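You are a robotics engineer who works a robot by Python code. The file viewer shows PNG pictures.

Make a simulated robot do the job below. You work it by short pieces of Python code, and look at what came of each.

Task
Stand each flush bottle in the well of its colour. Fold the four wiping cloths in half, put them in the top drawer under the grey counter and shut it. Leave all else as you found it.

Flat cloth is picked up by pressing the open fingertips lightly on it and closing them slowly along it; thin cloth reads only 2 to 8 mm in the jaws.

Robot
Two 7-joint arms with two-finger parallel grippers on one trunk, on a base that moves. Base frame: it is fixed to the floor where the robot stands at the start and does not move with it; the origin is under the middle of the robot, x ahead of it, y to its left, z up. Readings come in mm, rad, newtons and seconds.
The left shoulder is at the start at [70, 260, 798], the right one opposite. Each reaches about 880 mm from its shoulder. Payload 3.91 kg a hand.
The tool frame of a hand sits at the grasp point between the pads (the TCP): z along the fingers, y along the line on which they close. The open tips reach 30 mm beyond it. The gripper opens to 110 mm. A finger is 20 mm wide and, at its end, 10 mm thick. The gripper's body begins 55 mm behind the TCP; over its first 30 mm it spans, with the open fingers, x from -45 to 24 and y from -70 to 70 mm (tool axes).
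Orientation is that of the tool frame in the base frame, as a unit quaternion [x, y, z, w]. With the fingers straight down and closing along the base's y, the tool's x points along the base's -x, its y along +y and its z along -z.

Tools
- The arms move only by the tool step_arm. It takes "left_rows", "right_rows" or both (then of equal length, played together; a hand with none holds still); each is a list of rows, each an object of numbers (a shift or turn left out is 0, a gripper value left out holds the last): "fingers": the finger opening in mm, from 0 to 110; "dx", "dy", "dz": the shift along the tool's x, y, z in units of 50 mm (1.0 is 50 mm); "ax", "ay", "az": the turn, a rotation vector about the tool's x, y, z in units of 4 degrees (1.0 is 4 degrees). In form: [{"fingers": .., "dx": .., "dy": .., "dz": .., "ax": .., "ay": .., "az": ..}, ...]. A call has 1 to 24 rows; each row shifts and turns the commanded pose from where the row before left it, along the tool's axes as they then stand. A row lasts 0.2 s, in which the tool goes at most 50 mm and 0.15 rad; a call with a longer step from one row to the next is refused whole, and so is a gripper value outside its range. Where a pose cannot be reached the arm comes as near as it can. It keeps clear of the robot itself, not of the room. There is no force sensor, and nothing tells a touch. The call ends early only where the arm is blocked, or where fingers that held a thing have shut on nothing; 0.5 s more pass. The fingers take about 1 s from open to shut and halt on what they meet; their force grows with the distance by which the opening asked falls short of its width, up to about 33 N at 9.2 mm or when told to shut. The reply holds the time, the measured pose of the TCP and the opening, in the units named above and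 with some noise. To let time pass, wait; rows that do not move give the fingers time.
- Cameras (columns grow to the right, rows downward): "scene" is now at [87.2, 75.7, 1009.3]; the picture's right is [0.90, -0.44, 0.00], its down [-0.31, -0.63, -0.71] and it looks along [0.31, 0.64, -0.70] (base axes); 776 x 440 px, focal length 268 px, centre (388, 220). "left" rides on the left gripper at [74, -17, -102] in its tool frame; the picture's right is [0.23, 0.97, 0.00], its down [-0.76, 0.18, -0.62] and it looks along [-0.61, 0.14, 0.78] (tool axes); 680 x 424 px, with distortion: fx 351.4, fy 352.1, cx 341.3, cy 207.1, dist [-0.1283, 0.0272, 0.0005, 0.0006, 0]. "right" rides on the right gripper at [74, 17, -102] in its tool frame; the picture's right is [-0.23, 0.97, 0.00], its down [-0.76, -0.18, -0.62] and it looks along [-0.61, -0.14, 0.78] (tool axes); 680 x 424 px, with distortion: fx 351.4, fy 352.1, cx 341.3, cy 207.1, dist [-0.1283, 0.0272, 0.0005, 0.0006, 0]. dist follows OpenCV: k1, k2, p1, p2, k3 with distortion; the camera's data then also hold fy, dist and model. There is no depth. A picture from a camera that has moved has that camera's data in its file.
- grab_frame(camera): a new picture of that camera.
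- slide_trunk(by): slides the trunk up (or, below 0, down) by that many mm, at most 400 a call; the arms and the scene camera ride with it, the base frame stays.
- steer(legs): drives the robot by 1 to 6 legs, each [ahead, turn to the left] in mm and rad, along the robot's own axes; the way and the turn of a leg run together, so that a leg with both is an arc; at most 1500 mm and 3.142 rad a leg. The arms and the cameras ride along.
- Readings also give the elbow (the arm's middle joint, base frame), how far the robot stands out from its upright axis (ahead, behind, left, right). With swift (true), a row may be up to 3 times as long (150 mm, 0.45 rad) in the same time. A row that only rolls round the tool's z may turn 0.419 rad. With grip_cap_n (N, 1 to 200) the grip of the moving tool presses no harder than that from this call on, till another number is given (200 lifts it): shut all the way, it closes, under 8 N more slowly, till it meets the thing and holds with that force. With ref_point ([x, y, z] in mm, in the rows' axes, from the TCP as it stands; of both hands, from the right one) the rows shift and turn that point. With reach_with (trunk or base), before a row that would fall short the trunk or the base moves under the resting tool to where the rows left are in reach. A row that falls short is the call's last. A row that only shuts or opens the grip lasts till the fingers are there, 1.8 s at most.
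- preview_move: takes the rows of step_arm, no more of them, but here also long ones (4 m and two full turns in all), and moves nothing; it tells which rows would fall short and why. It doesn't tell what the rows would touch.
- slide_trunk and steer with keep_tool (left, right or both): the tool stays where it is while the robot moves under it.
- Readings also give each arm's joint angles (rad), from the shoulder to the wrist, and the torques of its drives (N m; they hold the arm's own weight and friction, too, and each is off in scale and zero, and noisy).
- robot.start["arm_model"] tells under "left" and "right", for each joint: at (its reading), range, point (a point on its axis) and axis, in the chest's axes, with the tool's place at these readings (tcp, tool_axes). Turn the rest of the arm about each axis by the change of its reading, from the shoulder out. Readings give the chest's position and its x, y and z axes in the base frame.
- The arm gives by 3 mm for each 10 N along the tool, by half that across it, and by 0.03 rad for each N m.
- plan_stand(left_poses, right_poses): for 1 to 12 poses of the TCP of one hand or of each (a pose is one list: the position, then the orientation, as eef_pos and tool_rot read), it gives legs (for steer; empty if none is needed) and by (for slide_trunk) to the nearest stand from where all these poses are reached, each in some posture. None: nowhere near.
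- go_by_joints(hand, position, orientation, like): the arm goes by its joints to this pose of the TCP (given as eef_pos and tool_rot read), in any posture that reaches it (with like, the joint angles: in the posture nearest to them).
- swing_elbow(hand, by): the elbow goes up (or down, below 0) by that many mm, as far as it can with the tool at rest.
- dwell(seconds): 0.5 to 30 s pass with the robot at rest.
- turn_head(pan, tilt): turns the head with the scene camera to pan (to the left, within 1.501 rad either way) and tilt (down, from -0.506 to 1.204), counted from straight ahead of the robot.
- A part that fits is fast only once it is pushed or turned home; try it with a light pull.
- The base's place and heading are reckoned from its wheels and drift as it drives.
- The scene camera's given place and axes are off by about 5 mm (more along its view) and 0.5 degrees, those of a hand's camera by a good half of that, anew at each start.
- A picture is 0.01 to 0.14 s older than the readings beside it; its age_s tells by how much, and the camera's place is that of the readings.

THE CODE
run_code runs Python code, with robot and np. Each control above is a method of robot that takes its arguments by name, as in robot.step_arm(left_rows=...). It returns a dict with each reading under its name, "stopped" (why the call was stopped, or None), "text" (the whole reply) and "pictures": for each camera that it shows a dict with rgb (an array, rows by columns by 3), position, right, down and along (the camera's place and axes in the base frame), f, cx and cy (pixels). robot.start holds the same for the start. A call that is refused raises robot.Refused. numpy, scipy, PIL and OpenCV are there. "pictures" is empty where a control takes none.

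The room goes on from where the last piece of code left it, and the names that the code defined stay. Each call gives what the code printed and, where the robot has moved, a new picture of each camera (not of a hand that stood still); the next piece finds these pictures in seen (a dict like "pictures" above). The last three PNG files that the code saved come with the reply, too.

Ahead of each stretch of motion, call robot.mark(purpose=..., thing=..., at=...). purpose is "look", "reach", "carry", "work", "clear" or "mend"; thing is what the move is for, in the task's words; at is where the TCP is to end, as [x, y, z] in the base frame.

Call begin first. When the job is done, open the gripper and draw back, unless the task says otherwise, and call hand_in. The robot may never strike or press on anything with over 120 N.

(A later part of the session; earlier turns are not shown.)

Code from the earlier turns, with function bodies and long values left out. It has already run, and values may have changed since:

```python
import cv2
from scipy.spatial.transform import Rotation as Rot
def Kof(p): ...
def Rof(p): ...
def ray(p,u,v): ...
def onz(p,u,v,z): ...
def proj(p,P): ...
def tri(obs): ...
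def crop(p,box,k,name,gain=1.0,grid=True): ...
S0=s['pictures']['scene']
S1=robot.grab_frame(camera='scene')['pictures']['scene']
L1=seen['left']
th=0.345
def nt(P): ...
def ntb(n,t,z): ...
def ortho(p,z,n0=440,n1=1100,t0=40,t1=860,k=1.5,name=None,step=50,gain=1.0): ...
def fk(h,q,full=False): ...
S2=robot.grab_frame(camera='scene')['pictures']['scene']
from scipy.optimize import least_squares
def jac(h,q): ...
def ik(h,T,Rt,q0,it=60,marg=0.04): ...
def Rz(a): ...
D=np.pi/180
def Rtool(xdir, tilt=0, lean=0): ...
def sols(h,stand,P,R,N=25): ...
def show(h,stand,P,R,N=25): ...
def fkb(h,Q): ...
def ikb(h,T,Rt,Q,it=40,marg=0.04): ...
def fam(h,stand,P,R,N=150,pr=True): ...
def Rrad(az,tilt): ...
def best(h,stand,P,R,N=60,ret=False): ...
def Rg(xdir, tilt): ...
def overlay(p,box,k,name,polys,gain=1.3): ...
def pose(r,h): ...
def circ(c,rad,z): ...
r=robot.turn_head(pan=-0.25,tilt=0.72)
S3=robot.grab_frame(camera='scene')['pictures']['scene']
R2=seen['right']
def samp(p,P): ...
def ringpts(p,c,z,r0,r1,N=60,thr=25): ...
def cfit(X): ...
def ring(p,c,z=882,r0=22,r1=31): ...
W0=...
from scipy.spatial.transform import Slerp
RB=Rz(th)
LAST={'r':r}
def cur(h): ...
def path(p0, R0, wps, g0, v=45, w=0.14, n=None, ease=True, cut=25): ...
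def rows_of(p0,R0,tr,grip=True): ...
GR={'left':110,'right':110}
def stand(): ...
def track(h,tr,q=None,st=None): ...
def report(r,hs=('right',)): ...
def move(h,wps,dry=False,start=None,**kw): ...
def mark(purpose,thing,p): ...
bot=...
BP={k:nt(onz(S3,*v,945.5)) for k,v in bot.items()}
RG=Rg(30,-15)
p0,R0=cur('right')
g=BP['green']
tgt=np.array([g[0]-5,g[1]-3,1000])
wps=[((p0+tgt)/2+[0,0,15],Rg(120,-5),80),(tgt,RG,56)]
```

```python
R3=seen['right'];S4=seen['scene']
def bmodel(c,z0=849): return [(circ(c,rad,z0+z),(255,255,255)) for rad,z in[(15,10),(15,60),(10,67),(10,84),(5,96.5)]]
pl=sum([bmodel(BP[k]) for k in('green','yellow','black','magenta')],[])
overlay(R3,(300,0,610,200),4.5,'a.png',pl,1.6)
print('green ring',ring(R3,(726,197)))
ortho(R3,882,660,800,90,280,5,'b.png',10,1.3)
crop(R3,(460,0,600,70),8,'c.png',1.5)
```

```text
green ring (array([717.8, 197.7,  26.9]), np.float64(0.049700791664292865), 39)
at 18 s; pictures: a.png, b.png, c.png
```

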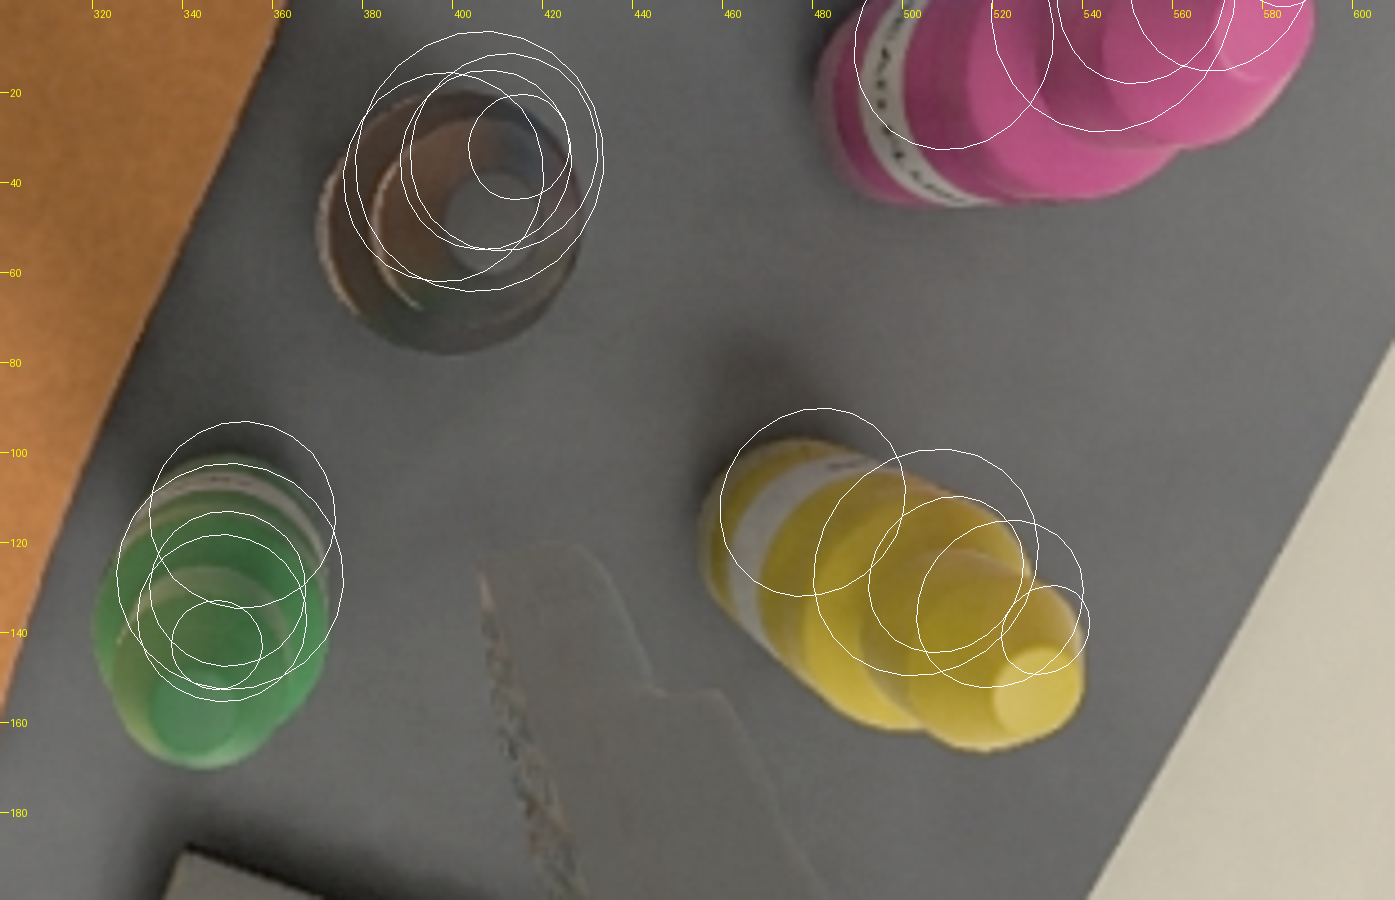

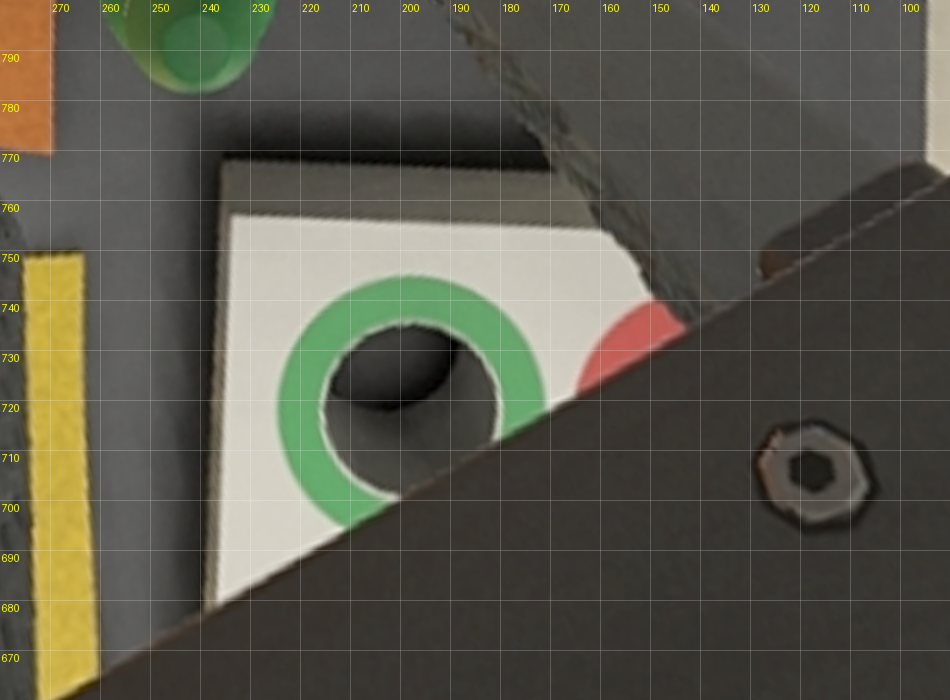

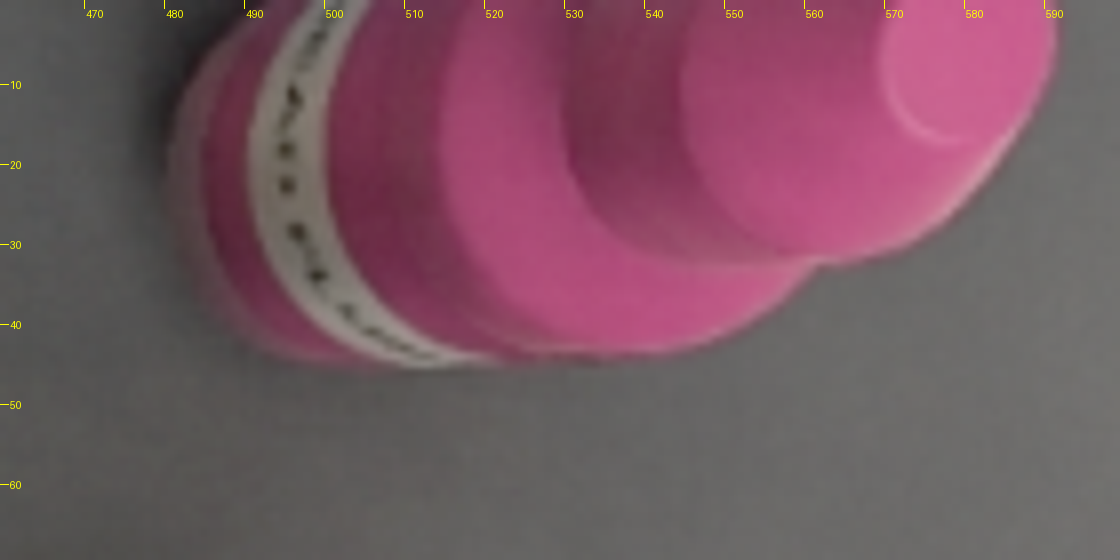

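```python
crop(R3,(200,100,480,220),5,'a.png',2.0)
crop(R2,(170,90,550,230),4,'b.png',1.6)
```

```text
at 18 s; pictures: a.png, b.png
```

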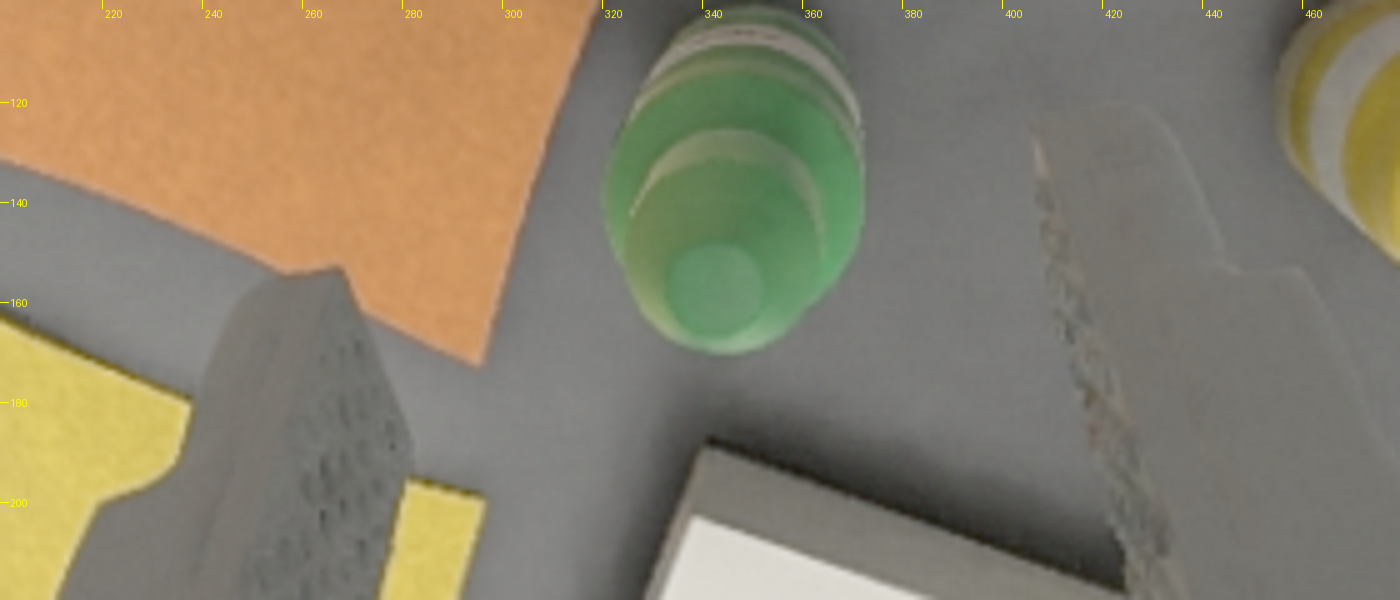

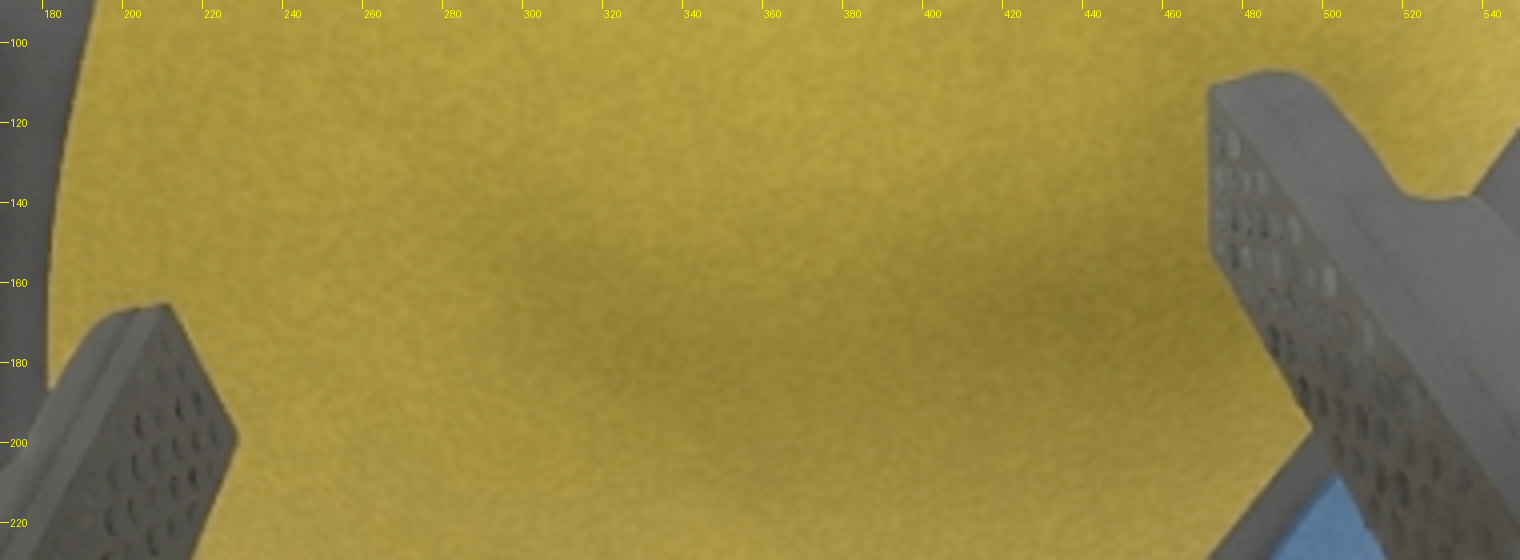

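```python
def corr(p,c,odo=None):
    q=dict(p);R=Rof(p);q['position']=np.array(p['position'],float)+R.T@c[:3]
    R2_=(R.T@Rot.from_rotvec(c[3:6]*D).as_matrix()).T
    if odo is not None:
        M=Rz(odo[2]*D);o=np.array([124.,141,0]);q['position']=M@(q['position']-o)+o+[odo[0],odo[1],0];R2_=R2_@M.T
    q['right'],q['down'],q['along']=R2_;return q
def toolcam(p,h='right'):
    y=1 if h=='right' else -1
    q=dict(p);q['position']=np.array([74,17*y,-102.])
    # exact mount axes from the start data
    p0=robot.start['pictures'][h];T,R=pose(robot.start,h)
    q['position']=R.T@(p0['position']-T);q['right'],q['down'],q['along']=(Rof(p0)@R);return q
TC={h:toolcam(robot.start['pictures'][h],h) for h in('left','right')}
print(TC['right']['position'],TC['left']['position'])
WI={'magenta':(0,0),'cyan':(0,1),'yellow':(1,1),'black':(1,0),'green':(2,1),'red':(2,0)}
VIEWS=[]
def addview(p,cam,old,tips={},z=882,guess=None):
    E={}
    for k,c in (guess or W0).items():
        x=ring(p,c,z)
        if x is None or x[2]<25 or abs(x[0][2]-26.4)>1.5: continue
        X=ringpts(p,x[0][:2],z,22,31);f=np.abs(np.hypot(X[:,0]-x[0][0],X[:,1]-x[0][1])-x[0][2])<0.6
        E[k]=X[f][::3,2:]
    VIEWS.append(dict(p=p,cam=cam,old=old,E=E,tips=tips));print(cam,{k:len(v) for k,v in E.items()})
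W1={k:(c[0],c[1]-8) for k,c in W0.items()}
addview(S0,0,1,{'green':(568,1.5),'yellow':(625,4),'magenta':(627.5,1)})
addview(S1,0,1,{'green':(406.8,185.3),'yellow':(436.6,185.8),'magenta':(439.3,175.5),'black':(416.6,177.5),'cyan':(435.6,166.6),'red':(452.8,168)})
addview(S2,0,1);addview(L1,2,1);addview(S3,0,0,bot,guess=W1);addview(R2,1,0,guess=W1)
addview(R3,1,0,{'green':(342.5,157.3),'yellow':(530,153),'black':(409.2,49),'magenta':(580.3,6)},guess={'green':(718,198)})
FING=[((10,-54.95,30),(211.7,165)),((-10,-54.95,30),(229.3,199)),((10,54.95,30),(471.2,111)),((-10,54.95,30),(471.8,152)),((10,-28.5,30),(267.7,152.7)),((-10,-28.5,30),(282.2,189)),((10,28.5,30),(405.8,125))]
names=list(WI)
def rays(p,uv):
    uv=np.atleast_2d(np.array(uv,float))
    if 'dist' in p: q=cv2.undistortPointsIter(uv[:,None],Kof(p),np.array(p['dist'],float),None,None,(3,50,1e-9))[:,0]
    else: q=(uv-[p['cx'],p['cy']])/p['f']
    return np.c_[q,np.ones(len(q))]@Rof(p)
def wellpos(w,k):
    i,j=WI[k];a=w[23]*D;return np.array([w[21]+w[25]*(i*np.cos(a)-j*np.sin(a)),w[22]+w[25]*(i*np.sin(a)+j*np.cos(a))])
def res(w):
    out=[w[0:3]/[5,5,8],w[3:6]/0.5,w[6:9]/3,w[9:12]/0.3,w[12:15]/3,w[15:18]/0.3,w[18:21]/[8,8,0.7],w[40:43]/[0.7,0.5,0.7]]
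    for i,V in enumerate(VIEWS):
        e=w[43+6*i:49+6*i];out.append(e/[0.6,0.6,0.6,0.08,0.08,0.08])
        p=corr(V['p'],w[6*V['cam']:6*V['cam']+6]+e,w[18:21] if V['old'] else None)
        for k,uv in V['E'].items():
            d=rays(p,uv);X=(p['position']+d*((w[24]-p['position'][2])/d[:,2])[:,None])@RB
            out.append((np.linalg.norm(X[:,:2]-wellpos(w,k),axis=1)-w[26])/(1.5 if V['cam']==0 else 0.6))
        for k,uv in V['tips'].items():
            j=names.index(k);out.append((proj(p,ntb(w[28+2*j],w[29+2*j],w[27]))-uv)/0.6)
    p=corr(TC['right'],w[6:12])
    for P,uv in FING: out.append((proj(p,np.array(P)+[np.sign(P[0])*w[40],np.sign(P[1])*w[41],w[42]])-uv)/1.0)
    return np.concatenate(out)
def ba(w0=None):
    w=np.zeros(43+6*len(VIEWS))
    if w0 is None: w[21:28]=[605,143,-2,884,58.3,26.3,947];w[28:40]=np.concatenate([BP[k][:2] for k in names])
    else: w[:len(w0)]=w0
    s_=least_squares(res,w,loss='soft_l1',f_scale=2);w=s_.x
    sd=np.sqrt(np.diag(np.linalg.inv(s_.jac.T@s_.jac)))
    print('cost',s_.cost,len(s_.fun));print('scene',np.round(w[:6],2).tolist(),'right',np.round(w[6:12],2).tolist(),'left',np.round(w[12:18],2).tolist(),'odo',w[18:21])
    print('rack',np.round(w[21:28],2).tolist(),'sd',sd[21:28],'fing',w[40:43])
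    print({k:wellpos(w,k) for k in names});print({k:w[28+2*j:30+2*j] for j,k in enumerate(names)},sd[28:40])
    return w
WB=ba()
```

```text
[  74.1   18.1 -102.4] [  73.2  -17.3 -102. ]
0 {'magenta': 16, 'cyan': 17, 'yellow': 11, 'black': 14, 'green': 15, 'red': 15}
0 {'magenta': 20, 'cyan': 20, 'yellow': 15, 'black': 18, 'green': 16, 'red': 18}
0 {'magenta': 20, 'cyan': 20, 'yellow': 19, 'black': 20, 'green': 20, 'red': 20}
2 {'magenta': 20, 'cyan': 20, 'yellow': 13, 'black': 10}
0 {'magenta': 20, 'cyan': 20, 'yellow': 20, 'black': 20, 'green': 20, 'red': 20}
1 {'magenta': 10, 'cyan': 20, 'yellow': 20, 'black': 14, 'green': 17, 'red': 20}
1 {'green': 13}
cost 38.01552845413189 729
scene [-0.83, -0.68, -2.25, -0.12, -0.08, -0.28] right [-0.01, -2.13, 1.62, -0.16, -0.0, -0.04] left [1.23, -2.17, -2.95, 0.02, 0.12, 0.2] odo [ 0.6 -2.2 -0.5]
rack [603.51, 145.35, -2.25, 884.34, 57.93, 26.19, 948.0] sd [0.7 0.7 0.1 1.2 0.1 0.1 1.3] fing [-0.4  0.7 -0.1]
{'magenta': array([603.5, 145.4]), 'cyan': array([605.8, 203.2]), 'yellow': array([663.7, 201. ]), 'black': array([661.4, 143.1]), 'green': array([721.6, 198.7]), 'red': array([719.3, 140.8])}
{'magenta': array([910.6, 166.7]), 'cyan': array([968.4, 193.8]), 'yellow': array([843.9, 157.2]), 'black': array([868.3, 230.4]), 'green': array([811.6, 243.2]), 'red': array([981.4, 137.6])} [0.9 0.9 2.9 1.7 0.8 0.9 0.7 0.7 0.7 0.6 3.  1.7]
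at 18 s; pictures: none, as the robot has not moved
```

```python
def grab(cam,N=5):
    ps=[robot.grab_frame(camera=cam) for i in range(N)];q=dict(ps[0]['pictures'][cam])
    for k in('position','right','down','along'): q[k]=np.mean([x['pictures'][cam][k] for x in ps],0)
    U,_,Vt=np.linalg.svd(Rof(q));q['right'],q['down'],q['along']=U@Vt
    q['rgb']=np.mean([x['pictures'][cam]['rgb'] for x in ps],0).round().astype(np.uint8)
    return q
CI={'scene':0,'right':1,'left':2}
def cal(p,cam): return corr(p,WB[6*CI[cam]:6*CI[cam]+6])
def botpos(k): j=names.index(k);return WB[28+2*j:30+2*j]
def tcp_for(c,z,R): return np.array([c[0],c[1],z])-19*R[:,2]
ZG=902
tg=tcp_for(botpos('green'),ZG,RG);print(tg)
mark('reach','green flush bottle',tg)
move('right',[(tg+[0,0,55],RG,50),(tg,RG,50)],v=30)
r=robot.step_arm(right_rows=[{'fingers':0}],grip_cap_n=15);GR['right']=0;report(r)
```

```text
[807.3 240.8 920.4]
right t=19.4 [807.6 240.5 920.4] grip 50.0 q [1.93, 0.32, -2.16, 1.54, -1.02, 0.1, -0.35] elbow [ 704.2   -9.7 1262. ]
  err [ 0.3 -0.2  0. ] 0.008
right t=21.0 [807.5 241.  921. ] grip 30.0 q [1.93, 0.31, -2.15, 1.54, -1.02, 0.11, -0.35] elbow [ 704.5   -8.8 1262. ]
at 21 s; pictures: scene, right
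```

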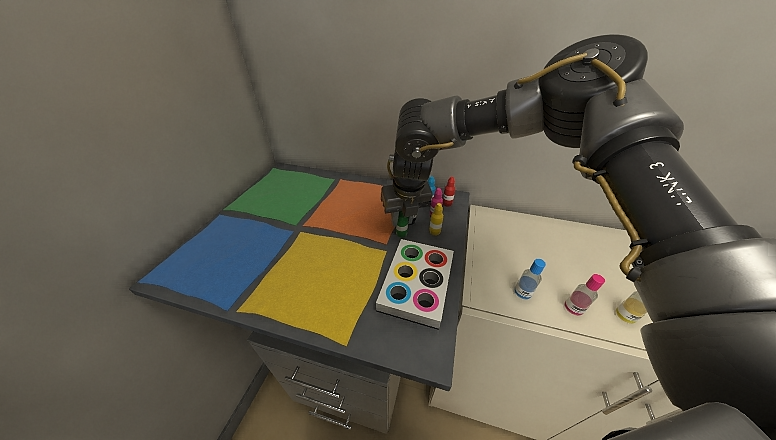

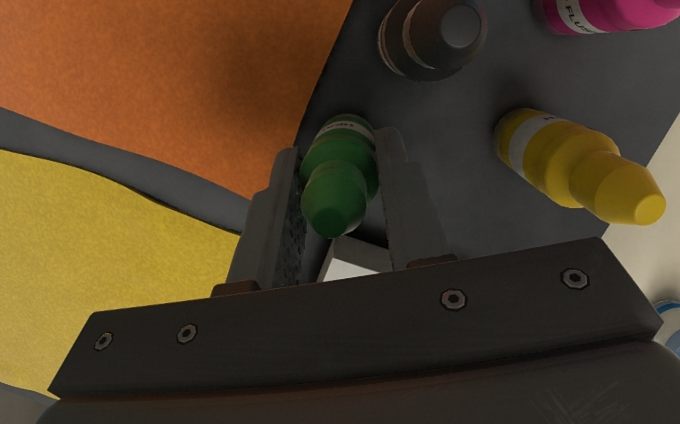

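```python
R4=grab('right');p4=cal(R4,'right')
pl=sum([bmodel(botpos(k),851) for k in('green','yellow','black','magenta')],[])
overlay(p4,(260,0,680,260),3.5,'a.png',pl,1.8)
def above(k,dz): return tcp_for(wellpos(WB,k),ZG+dz,RG)
p0,_=cur('right');t1=above('green',46)
mark('carry','green flush bottle',above('green',3))
move('right',[(p0+[0,0,55],RG,None),(t1+[0,0,12],RG,None),(t1,RG,None)],v=35,cut=15)
R5=grab('right');p5=cal(R5,'right')
T,R=cur('right');c=T+19*R[:,2]
pl=bmodel(c,c[2]-51)+[(circ(wellpos(WB,k),rad,WB[24]),(255,0,0)) for k in names for rad in(17.5,26.2)]
overlay(p5,(220,30,540,280),4.5,'b.png',pl,1.6)
```

```text
right t=22.7 [717.8 195.6 965.7] grip 30.0 q [2.09, 0.41, -2.09, 1.99, -1.1, 0.06, -0.05] elbow [ 693.4  -54.7 1311. ]
  err [ 0.5 -0.7 -0.7] 0.006
at 23 s; pictures: scene, right, a.png, b.png
```

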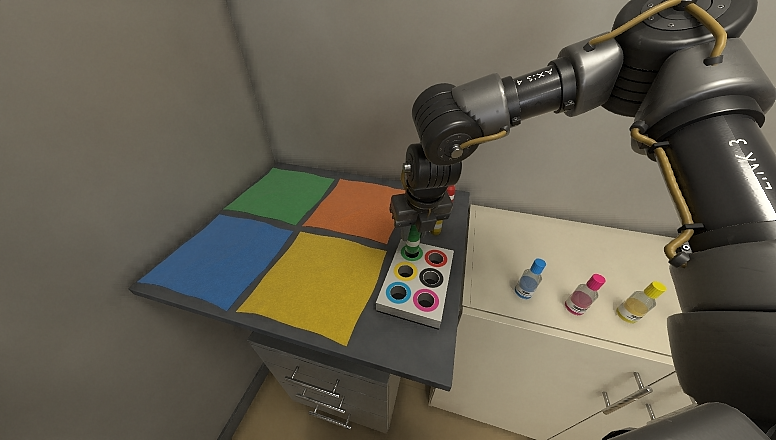

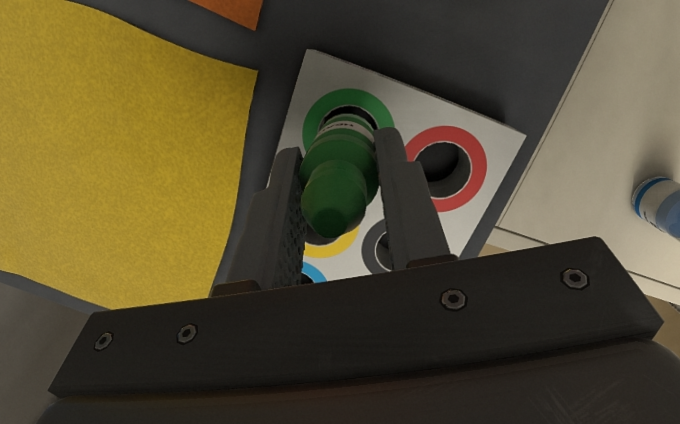

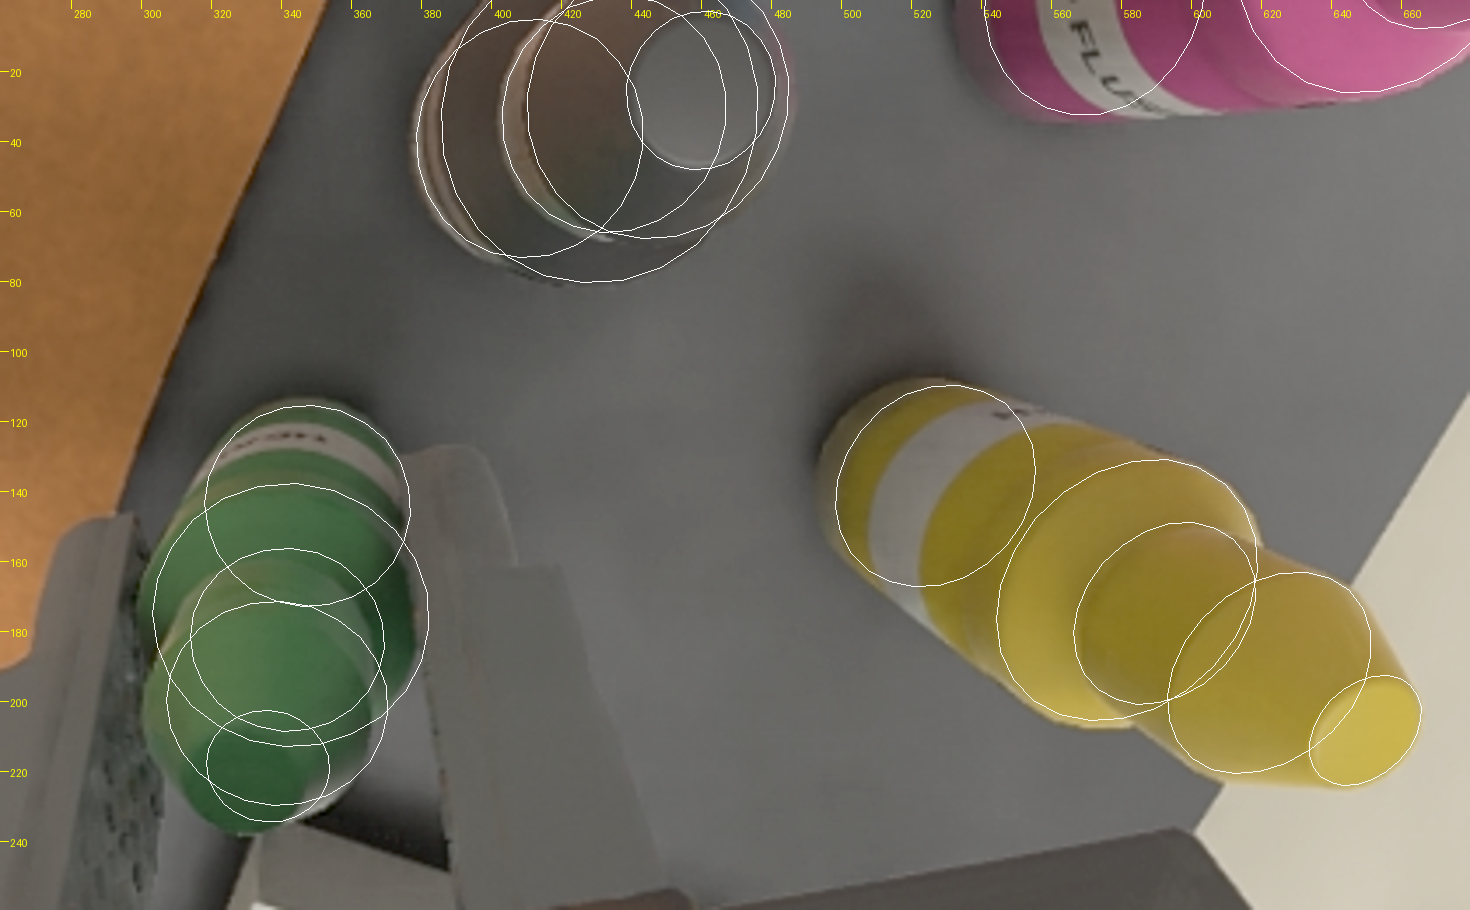

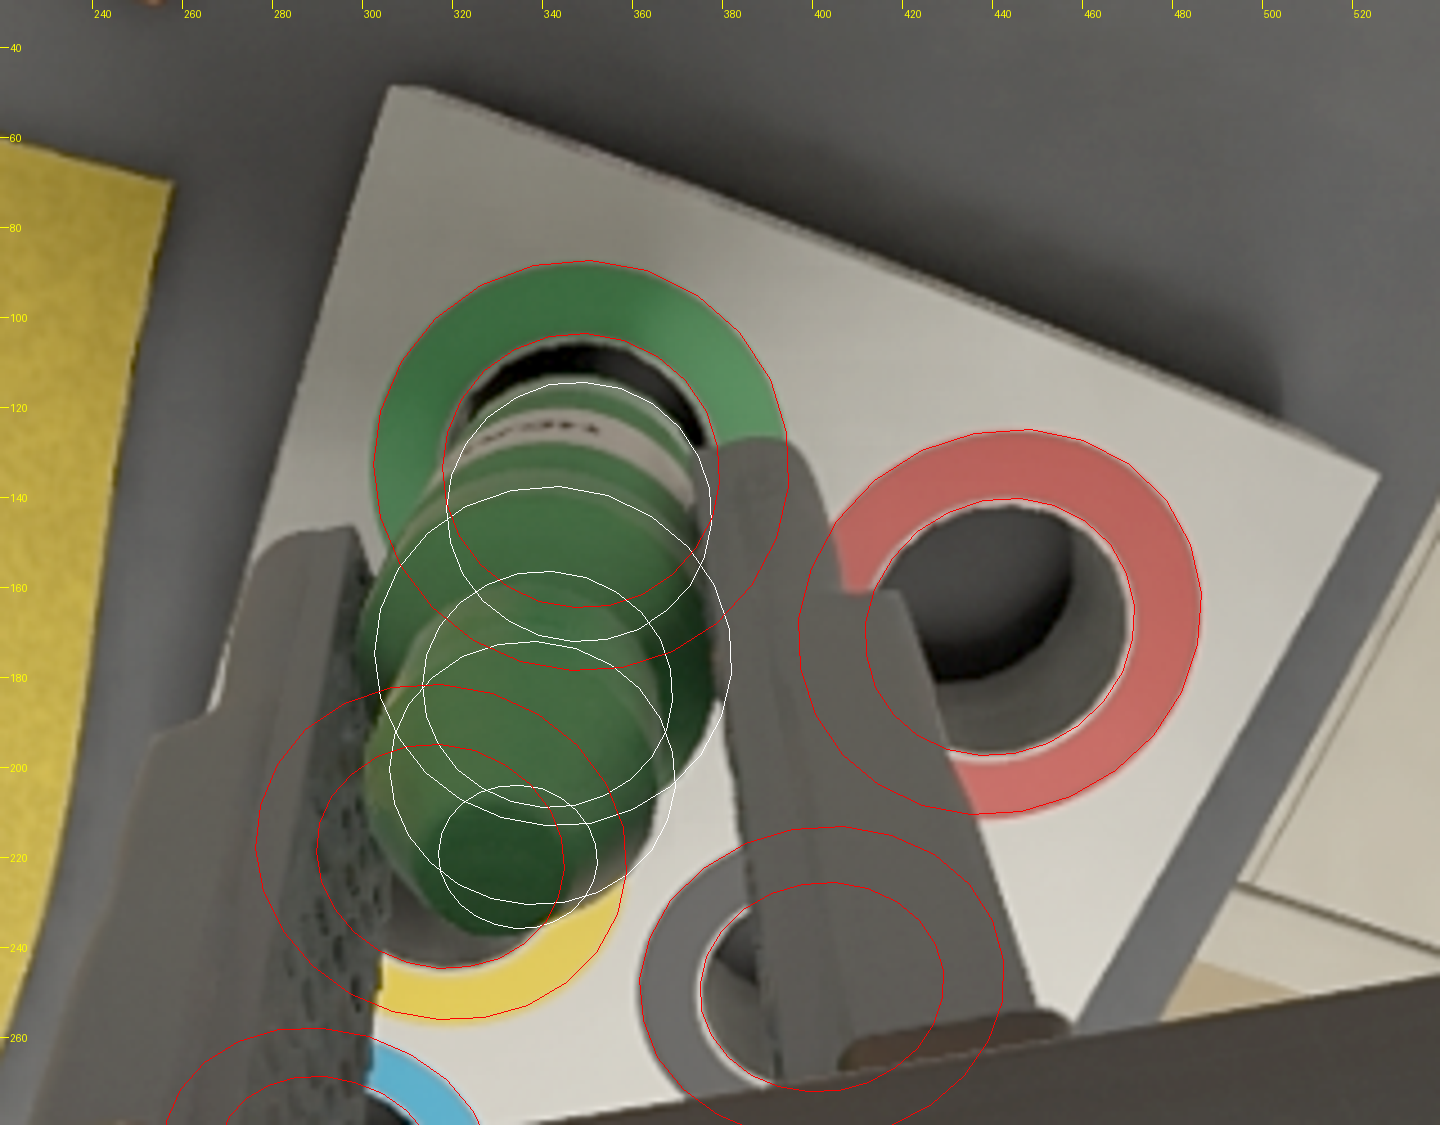

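```python
uv=[(457.7,152),(456.5,163),(451,172.5),(443,178.3),(432,181)]
for z in(848,851,854,857,860):
    X=np.array([nt(onz(p5,*q,z))[:2] for q in uv]);print(z,np.linalg.norm(X-wellpos(WB,'red'),axis=1))
X=np.array([nt(onz(p5,*q,WB[24]))[:2] for q in[(443,141.7),(469.7,168),(440,197.5),(420,152)]]);print(np.linalg.norm(X-wellpos(WB,'red'),axis=1))
print('rack corner bottom',tri([(cal(R3,'right'),341.5,187.5),(p5,313,48.5)]))
print('cloth corner y',[nt(x) if i==0 else x for i,x in enumerate(tri([(cal(R3,'right'),296.5,199),(p5,258,70.3)]))])
print('cloth corner o',[nt(x) if i==0 else x for i,x in enumerate(tri([(cal(R3,'right'),296,172.7),(p5,256,30.5)]))])
```

```text
848 [18.1 19.4 20.4 20.7 20.4]
851 [17.4 18.3 19.2 19.4 19.2]
854 [16.7 17.3 17.9 18.1 18.1]
857 [16.  16.2 16.7 16.9 17. ]
860 [15.4 15.2 15.4 15.6 15.9]
[16.6 16.4 17.6 17. ]
rack corner bottom (array([635.4, 477.1, 854.2]), [0.4, 0.4])
cloth corner y [array([736.3, 265.7, 850.2]), [0.2, 0.2]]
cloth corner o [array([759.4, 271.6, 852.7]), [0.2, 0.2]]
at 23 s; pictures: none, as the robot has not moved
```

```python
OFF=0.6*RG[:,1]
t2=above('green',6.5)+OFF
mark('carry','green flush bottle',t2)
move('right',[(above('green',38)+OFF,RG,None),(t2,RG,None)],v=12,cut=3)
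R6=grab('right',2)
T,R=cur('right');c=T+19*R[:,2]
pl=bmodel(c,c[2]-51)+[(circ(wellpos(WB,k),rad,WB[24]),(255,0,0)) for k in names for rad in(17,26.2)]
overlay(cal(R6,'right'),(220,30,540,280),3,'b.png',pl,1.6)
```

```text
right t=24.0 [717.8 196.4 927.4] grip 30.0 q [2.0, 0.41, -2.11, 1.98, -1.07, -0.03, -0.06] elbow [ 703.7  -46.7 1283. ]
  err [0.2 0.7 0.5] 0.007
at 24 s; pictures: scene, right, b.png
```

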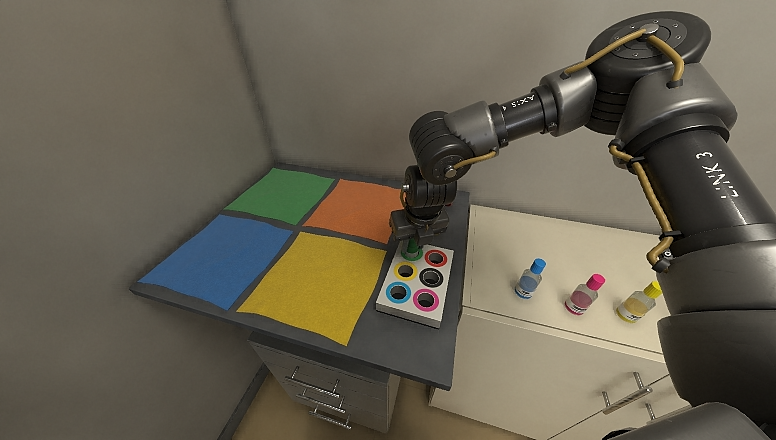

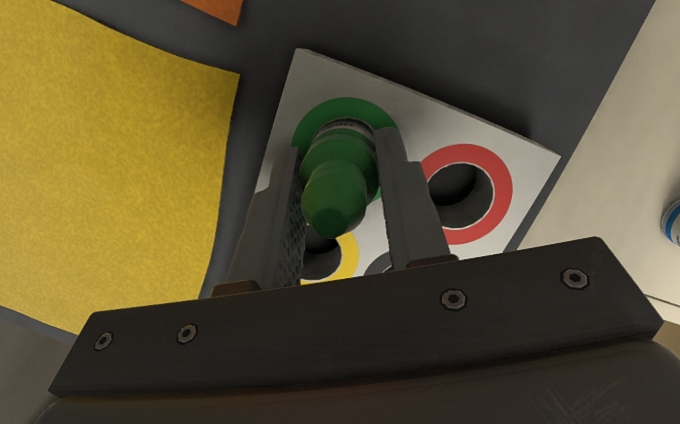

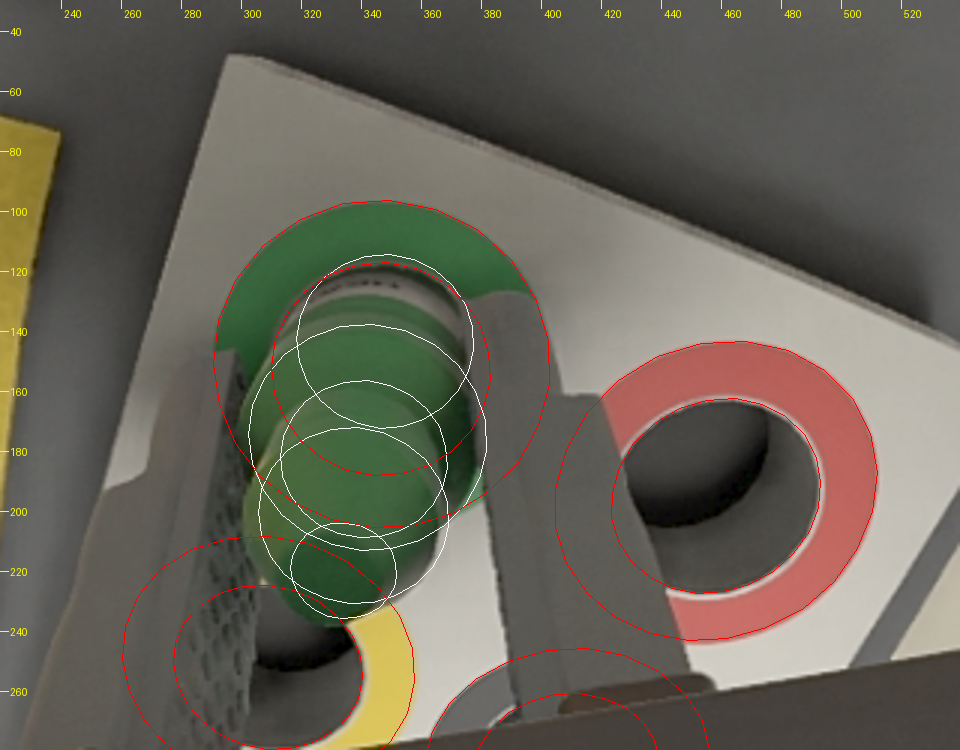

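```python
def release_reach(prev,k,R=None,zo=1000):
    R=RG if R is None else R
    p0,R0=cur('right');mark('clear',prev+' flush bottle',[p0[0],p0[1],zo])
    r=robot.step_arm(right_rows=[{'fingers':48}]);GR['right']=48;LAST['r']=r
    tg=tcp_for(botpos(k),ZG,R);mark('reach',k+' flush bottle',tg)
    return move('right',[([p0[0],p0[1],zo+5],R0,48),([tg[0],tg[1],zo+5],R,48),(tg+[0,0,30],R,48),(tg,R,48)],v=42,cut=22)
def grip(k):
    r=robot.step_arm(right_rows=[{'fingers':0}],grip_cap_n=15);GR['right']=0;report(r)
    p=grab('right',4);T,R=cur('right');c=T+19*R[:,2]
    pl=bmodel(c,851)+sum([bmodel(botpos(j),851) for j in TODO if j!=k],[])
    overlay(cal(p,'right'),(0,0,680,280),2.3,'a.png',pl,1.8);return p
TODO=['yellow','black','magenta','cyan','red']
if release_reach('green','yellow') is not None: R7=grip('yellow')
```

```text
right t=26.7 [840.1 153.5 920.4] grip 47.7 q [1.97, 0.53, -2.21, 1.64, -1.0, 0.08, -0.49] elbow [ 715.3  -91.3 1263. ]
  err [ 0.5 -1.3  0. ] 0.003
right t=28.3 [839.7 153.9 920.3] grip 30.0 q [1.97, 0.53, -2.2, 1.64, -1.0, 0.08, -0.48] elbow [ 715.3  -91.3 1263. ]
at 28 s; pictures: scene, right, a.png
```

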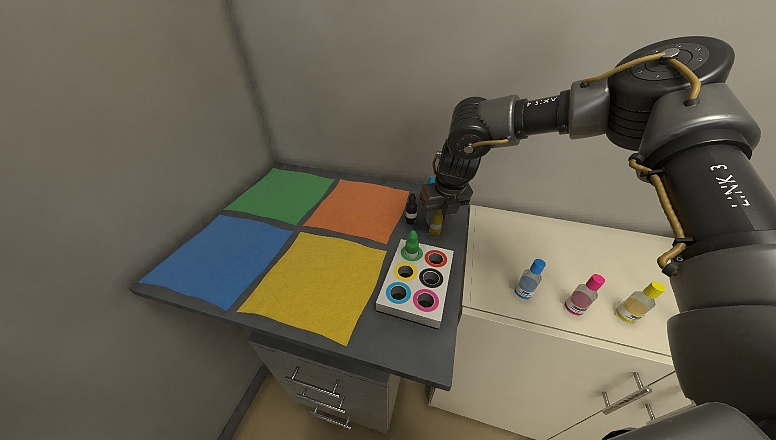

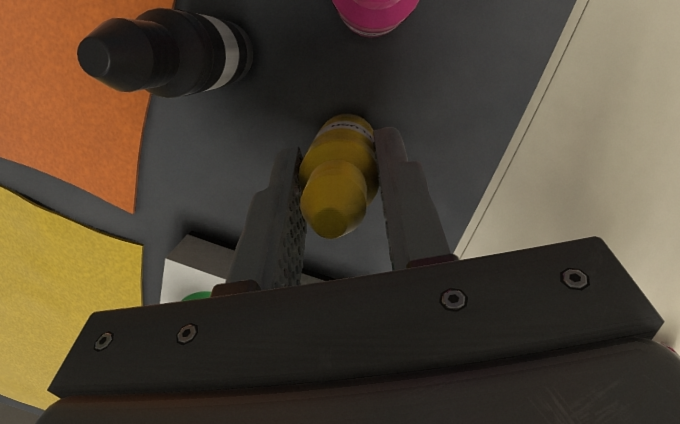

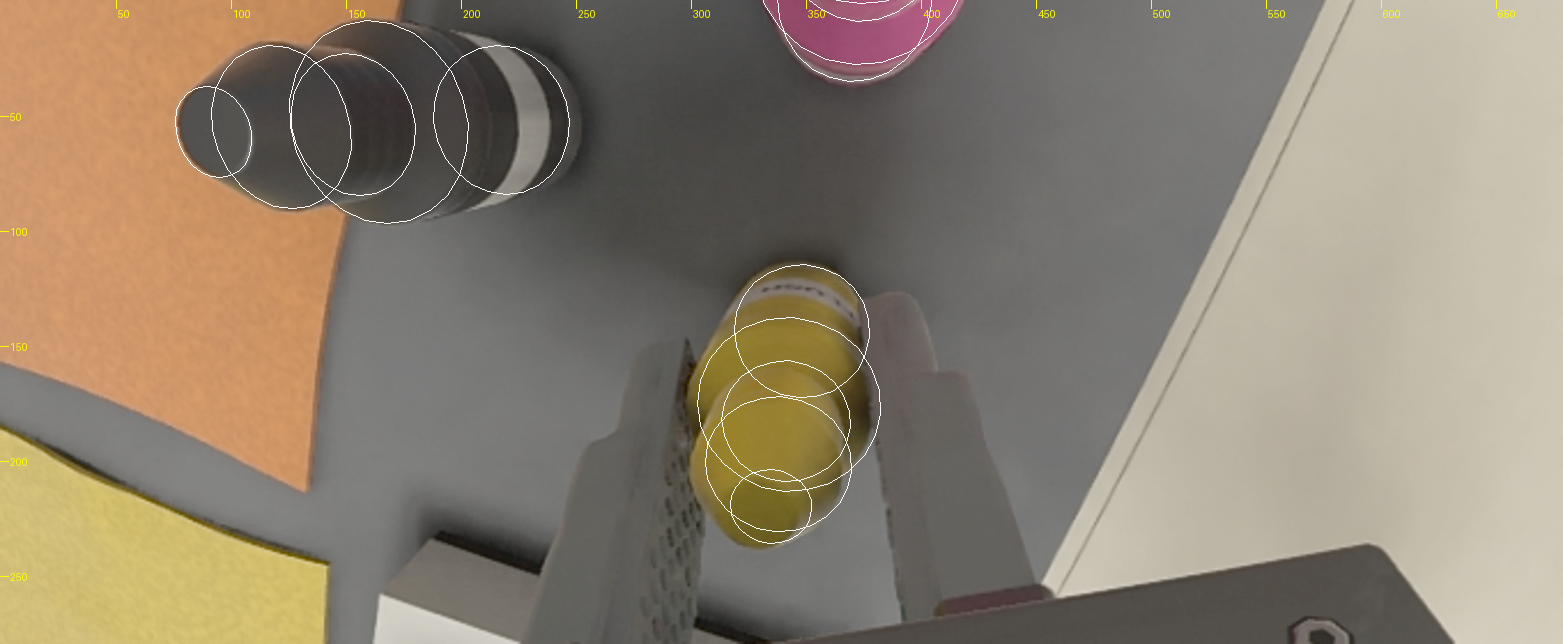

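```python
def carry(k,lift=122,R=None):
    R=RG if R is None else R
    p0,R0=cur('right');w=wellpos(WB,k);off=0.8*R[:,1];off[2]=0
    t1=tcp_for(w,ZG+44,R)+off;t2=tcp_for(w,ZG+6.5,R)+off;zl=p0[2]+lift
    mark('carry',k+' flush bottle',t2)
    if move('right',[([p0[0],p0[1],zl],R0,None),([t1[0],t1[1],zl],R,None),(t1,R,None)],v=42,cut=20) is None: return None
    p=cal(grab('right',4),'right');d=[]
    for j in names:
        x=ring(p,wellpos(WB,j),WB[24],23,29.5)
        if x is not None and x[2]>=22 and abs(x[0][2]-26.2)<0.6 and np.linalg.norm(x[0][:2]-wellpos(WB,j))<3: d.append(x[0][:2]-wellpos(WB,j));print('  ring',j,d[-1],x[2])
    T,Rr=cur('right');c=T+19*Rr[:,2]
    overlay(p,(220,30,540,280),3,'b.png',bmodel(c,c[2]-51)+[(circ(wellpos(WB,j),rad,WB[24]),(255,0,0)) for j in names for rad in(17,26.2)],1.6)
    dd=np.r_[np.mean(d,0),0] if d else np.zeros(3)
    return t1+dd,t2+dd,R
def insert(t1,t2,R):
    return move('right',[(t1-[0,0,6],R,None),(t2,R,None)],v=13,cut=3)
x=carry('yellow')
if x: insert(*x)
```

```text
right t=31.0 [659.3 197.9 963.9] grip 29.6 q [2.1, 0.35, -2.03, 2.15, -1.12, 0.01, 0.17] elbow [ 685.3  -32.7 1319. ]
  err [-0.5  0.1 -0.5] 0.003
  ring yellow [-0.7  0.1] 33
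  ring black [-0.6  0.2] 39
  ring green [-0.9  0.2] 41
  ring red [-0.7  0.3] 60
right t=32.3 [660.4 198.  926.7] grip 29.6 q [2.01, 0.34, -2.06, 2.14, -1.11, -0.08, 0.17] elbow [ 695.7  -21.6 1291. ]
  err [ 1.3  0.  -0.2] 0.003
at 32 s; pictures: scene, right, b.png
```

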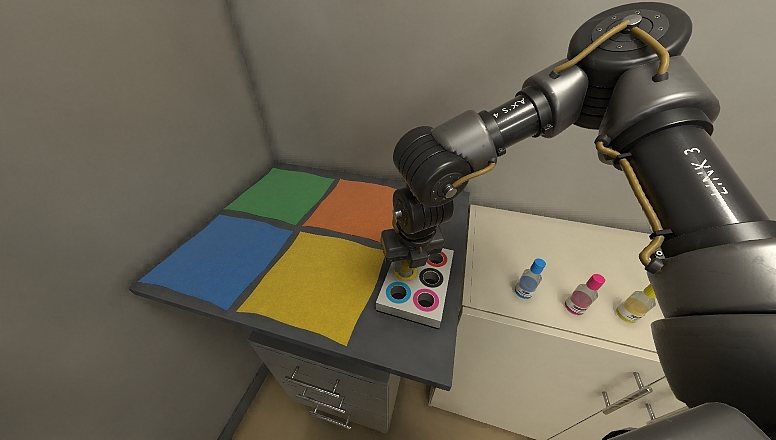

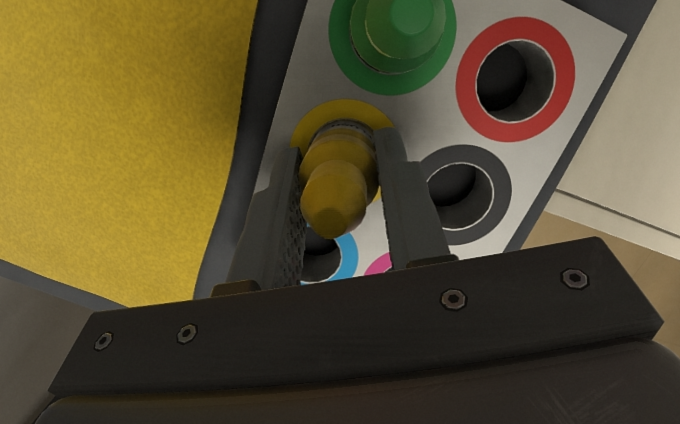

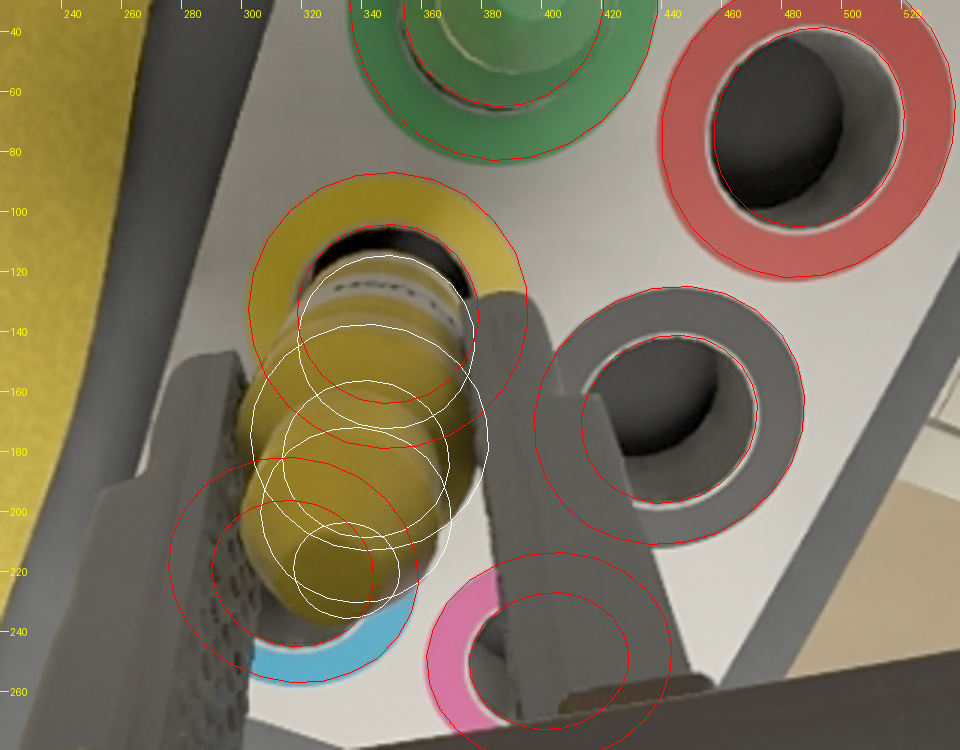

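```python
TODO=['black','magenta','cyan','red']
if release_reach('yellow','black') is not None: R8=grip('black')
```

```text
right t=35.6 [864.  226.9 921.4] grip 47.7 q [1.91, 0.33, -2.2, 1.34, -1.0, 0.2, -0.54] elbow [ 708.2  -13.3 1251. ]
  err [-0.  -1.1  1. ] 0.005
right t=37.0 [864.5 227.2 922.1] grip 29.6 q [1.91, 0.33, -2.2, 1.33, -1.0, 0.2, -0.54] elbow [ 708.2  -13.3 1251. ]
at 37 s; pictures: scene, right, a.png
```

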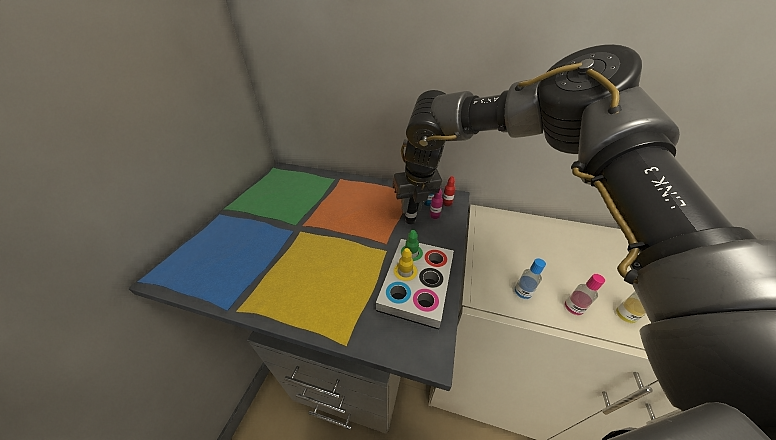

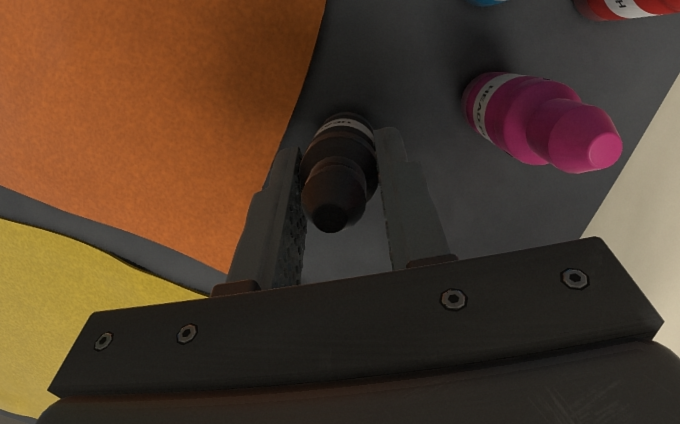

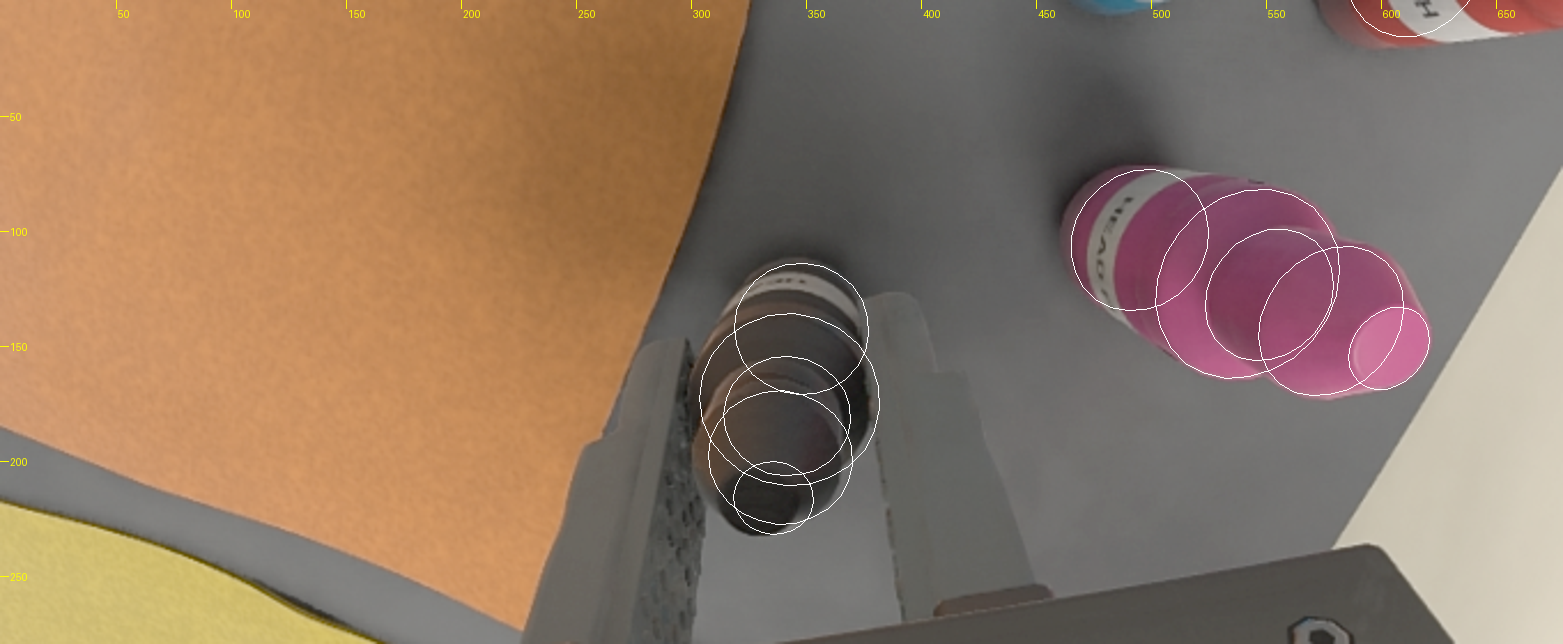

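```python
def place(k,R=None,lift=122,dx=0):
    R_=RG if R is None else R
    T,Rr=cur('right');dz=(T+19*Rr[:,2])[2]-ZG
    x=carry(k,lift,R)
    if x:
        e=np.r_[-dx*R_[:2,0]/np.linalg.norm(R_[:2,0]),dz]
        return insert(x[0]+e,x[1]+e,x[2])
place('black',dx=0.4);
```

```text
right t=39.9 [657.4 140.3 963.5] grip 29.6 q [2.13, 0.48, -2.05, 2.32, -1.14, -0.03, 0.18] elbow [ 691.1  -84.7 1319. ]
  err [-0.1  0.4 -0.9] 0.004
  ring cyan [-1.2 -0.3] 43
  ring yellow [-1.1 -0.2] 48
  ring black [-1.  -0.3] 30
  ring green [-1.3 -0.2] 28
  ring red [-1.1 -0.2] 41
right t=41.2 [656.3 139.4 928.8] grip 29.6 q [2.04, 0.47, -2.08, 2.32, -1.14, -0.13, 0.19] elbow [ 702.7  -73.  1292. ]
  err [ 0.2 -0.2  0.2] 0.004
at 41 s; pictures: scene, right, b.png
```

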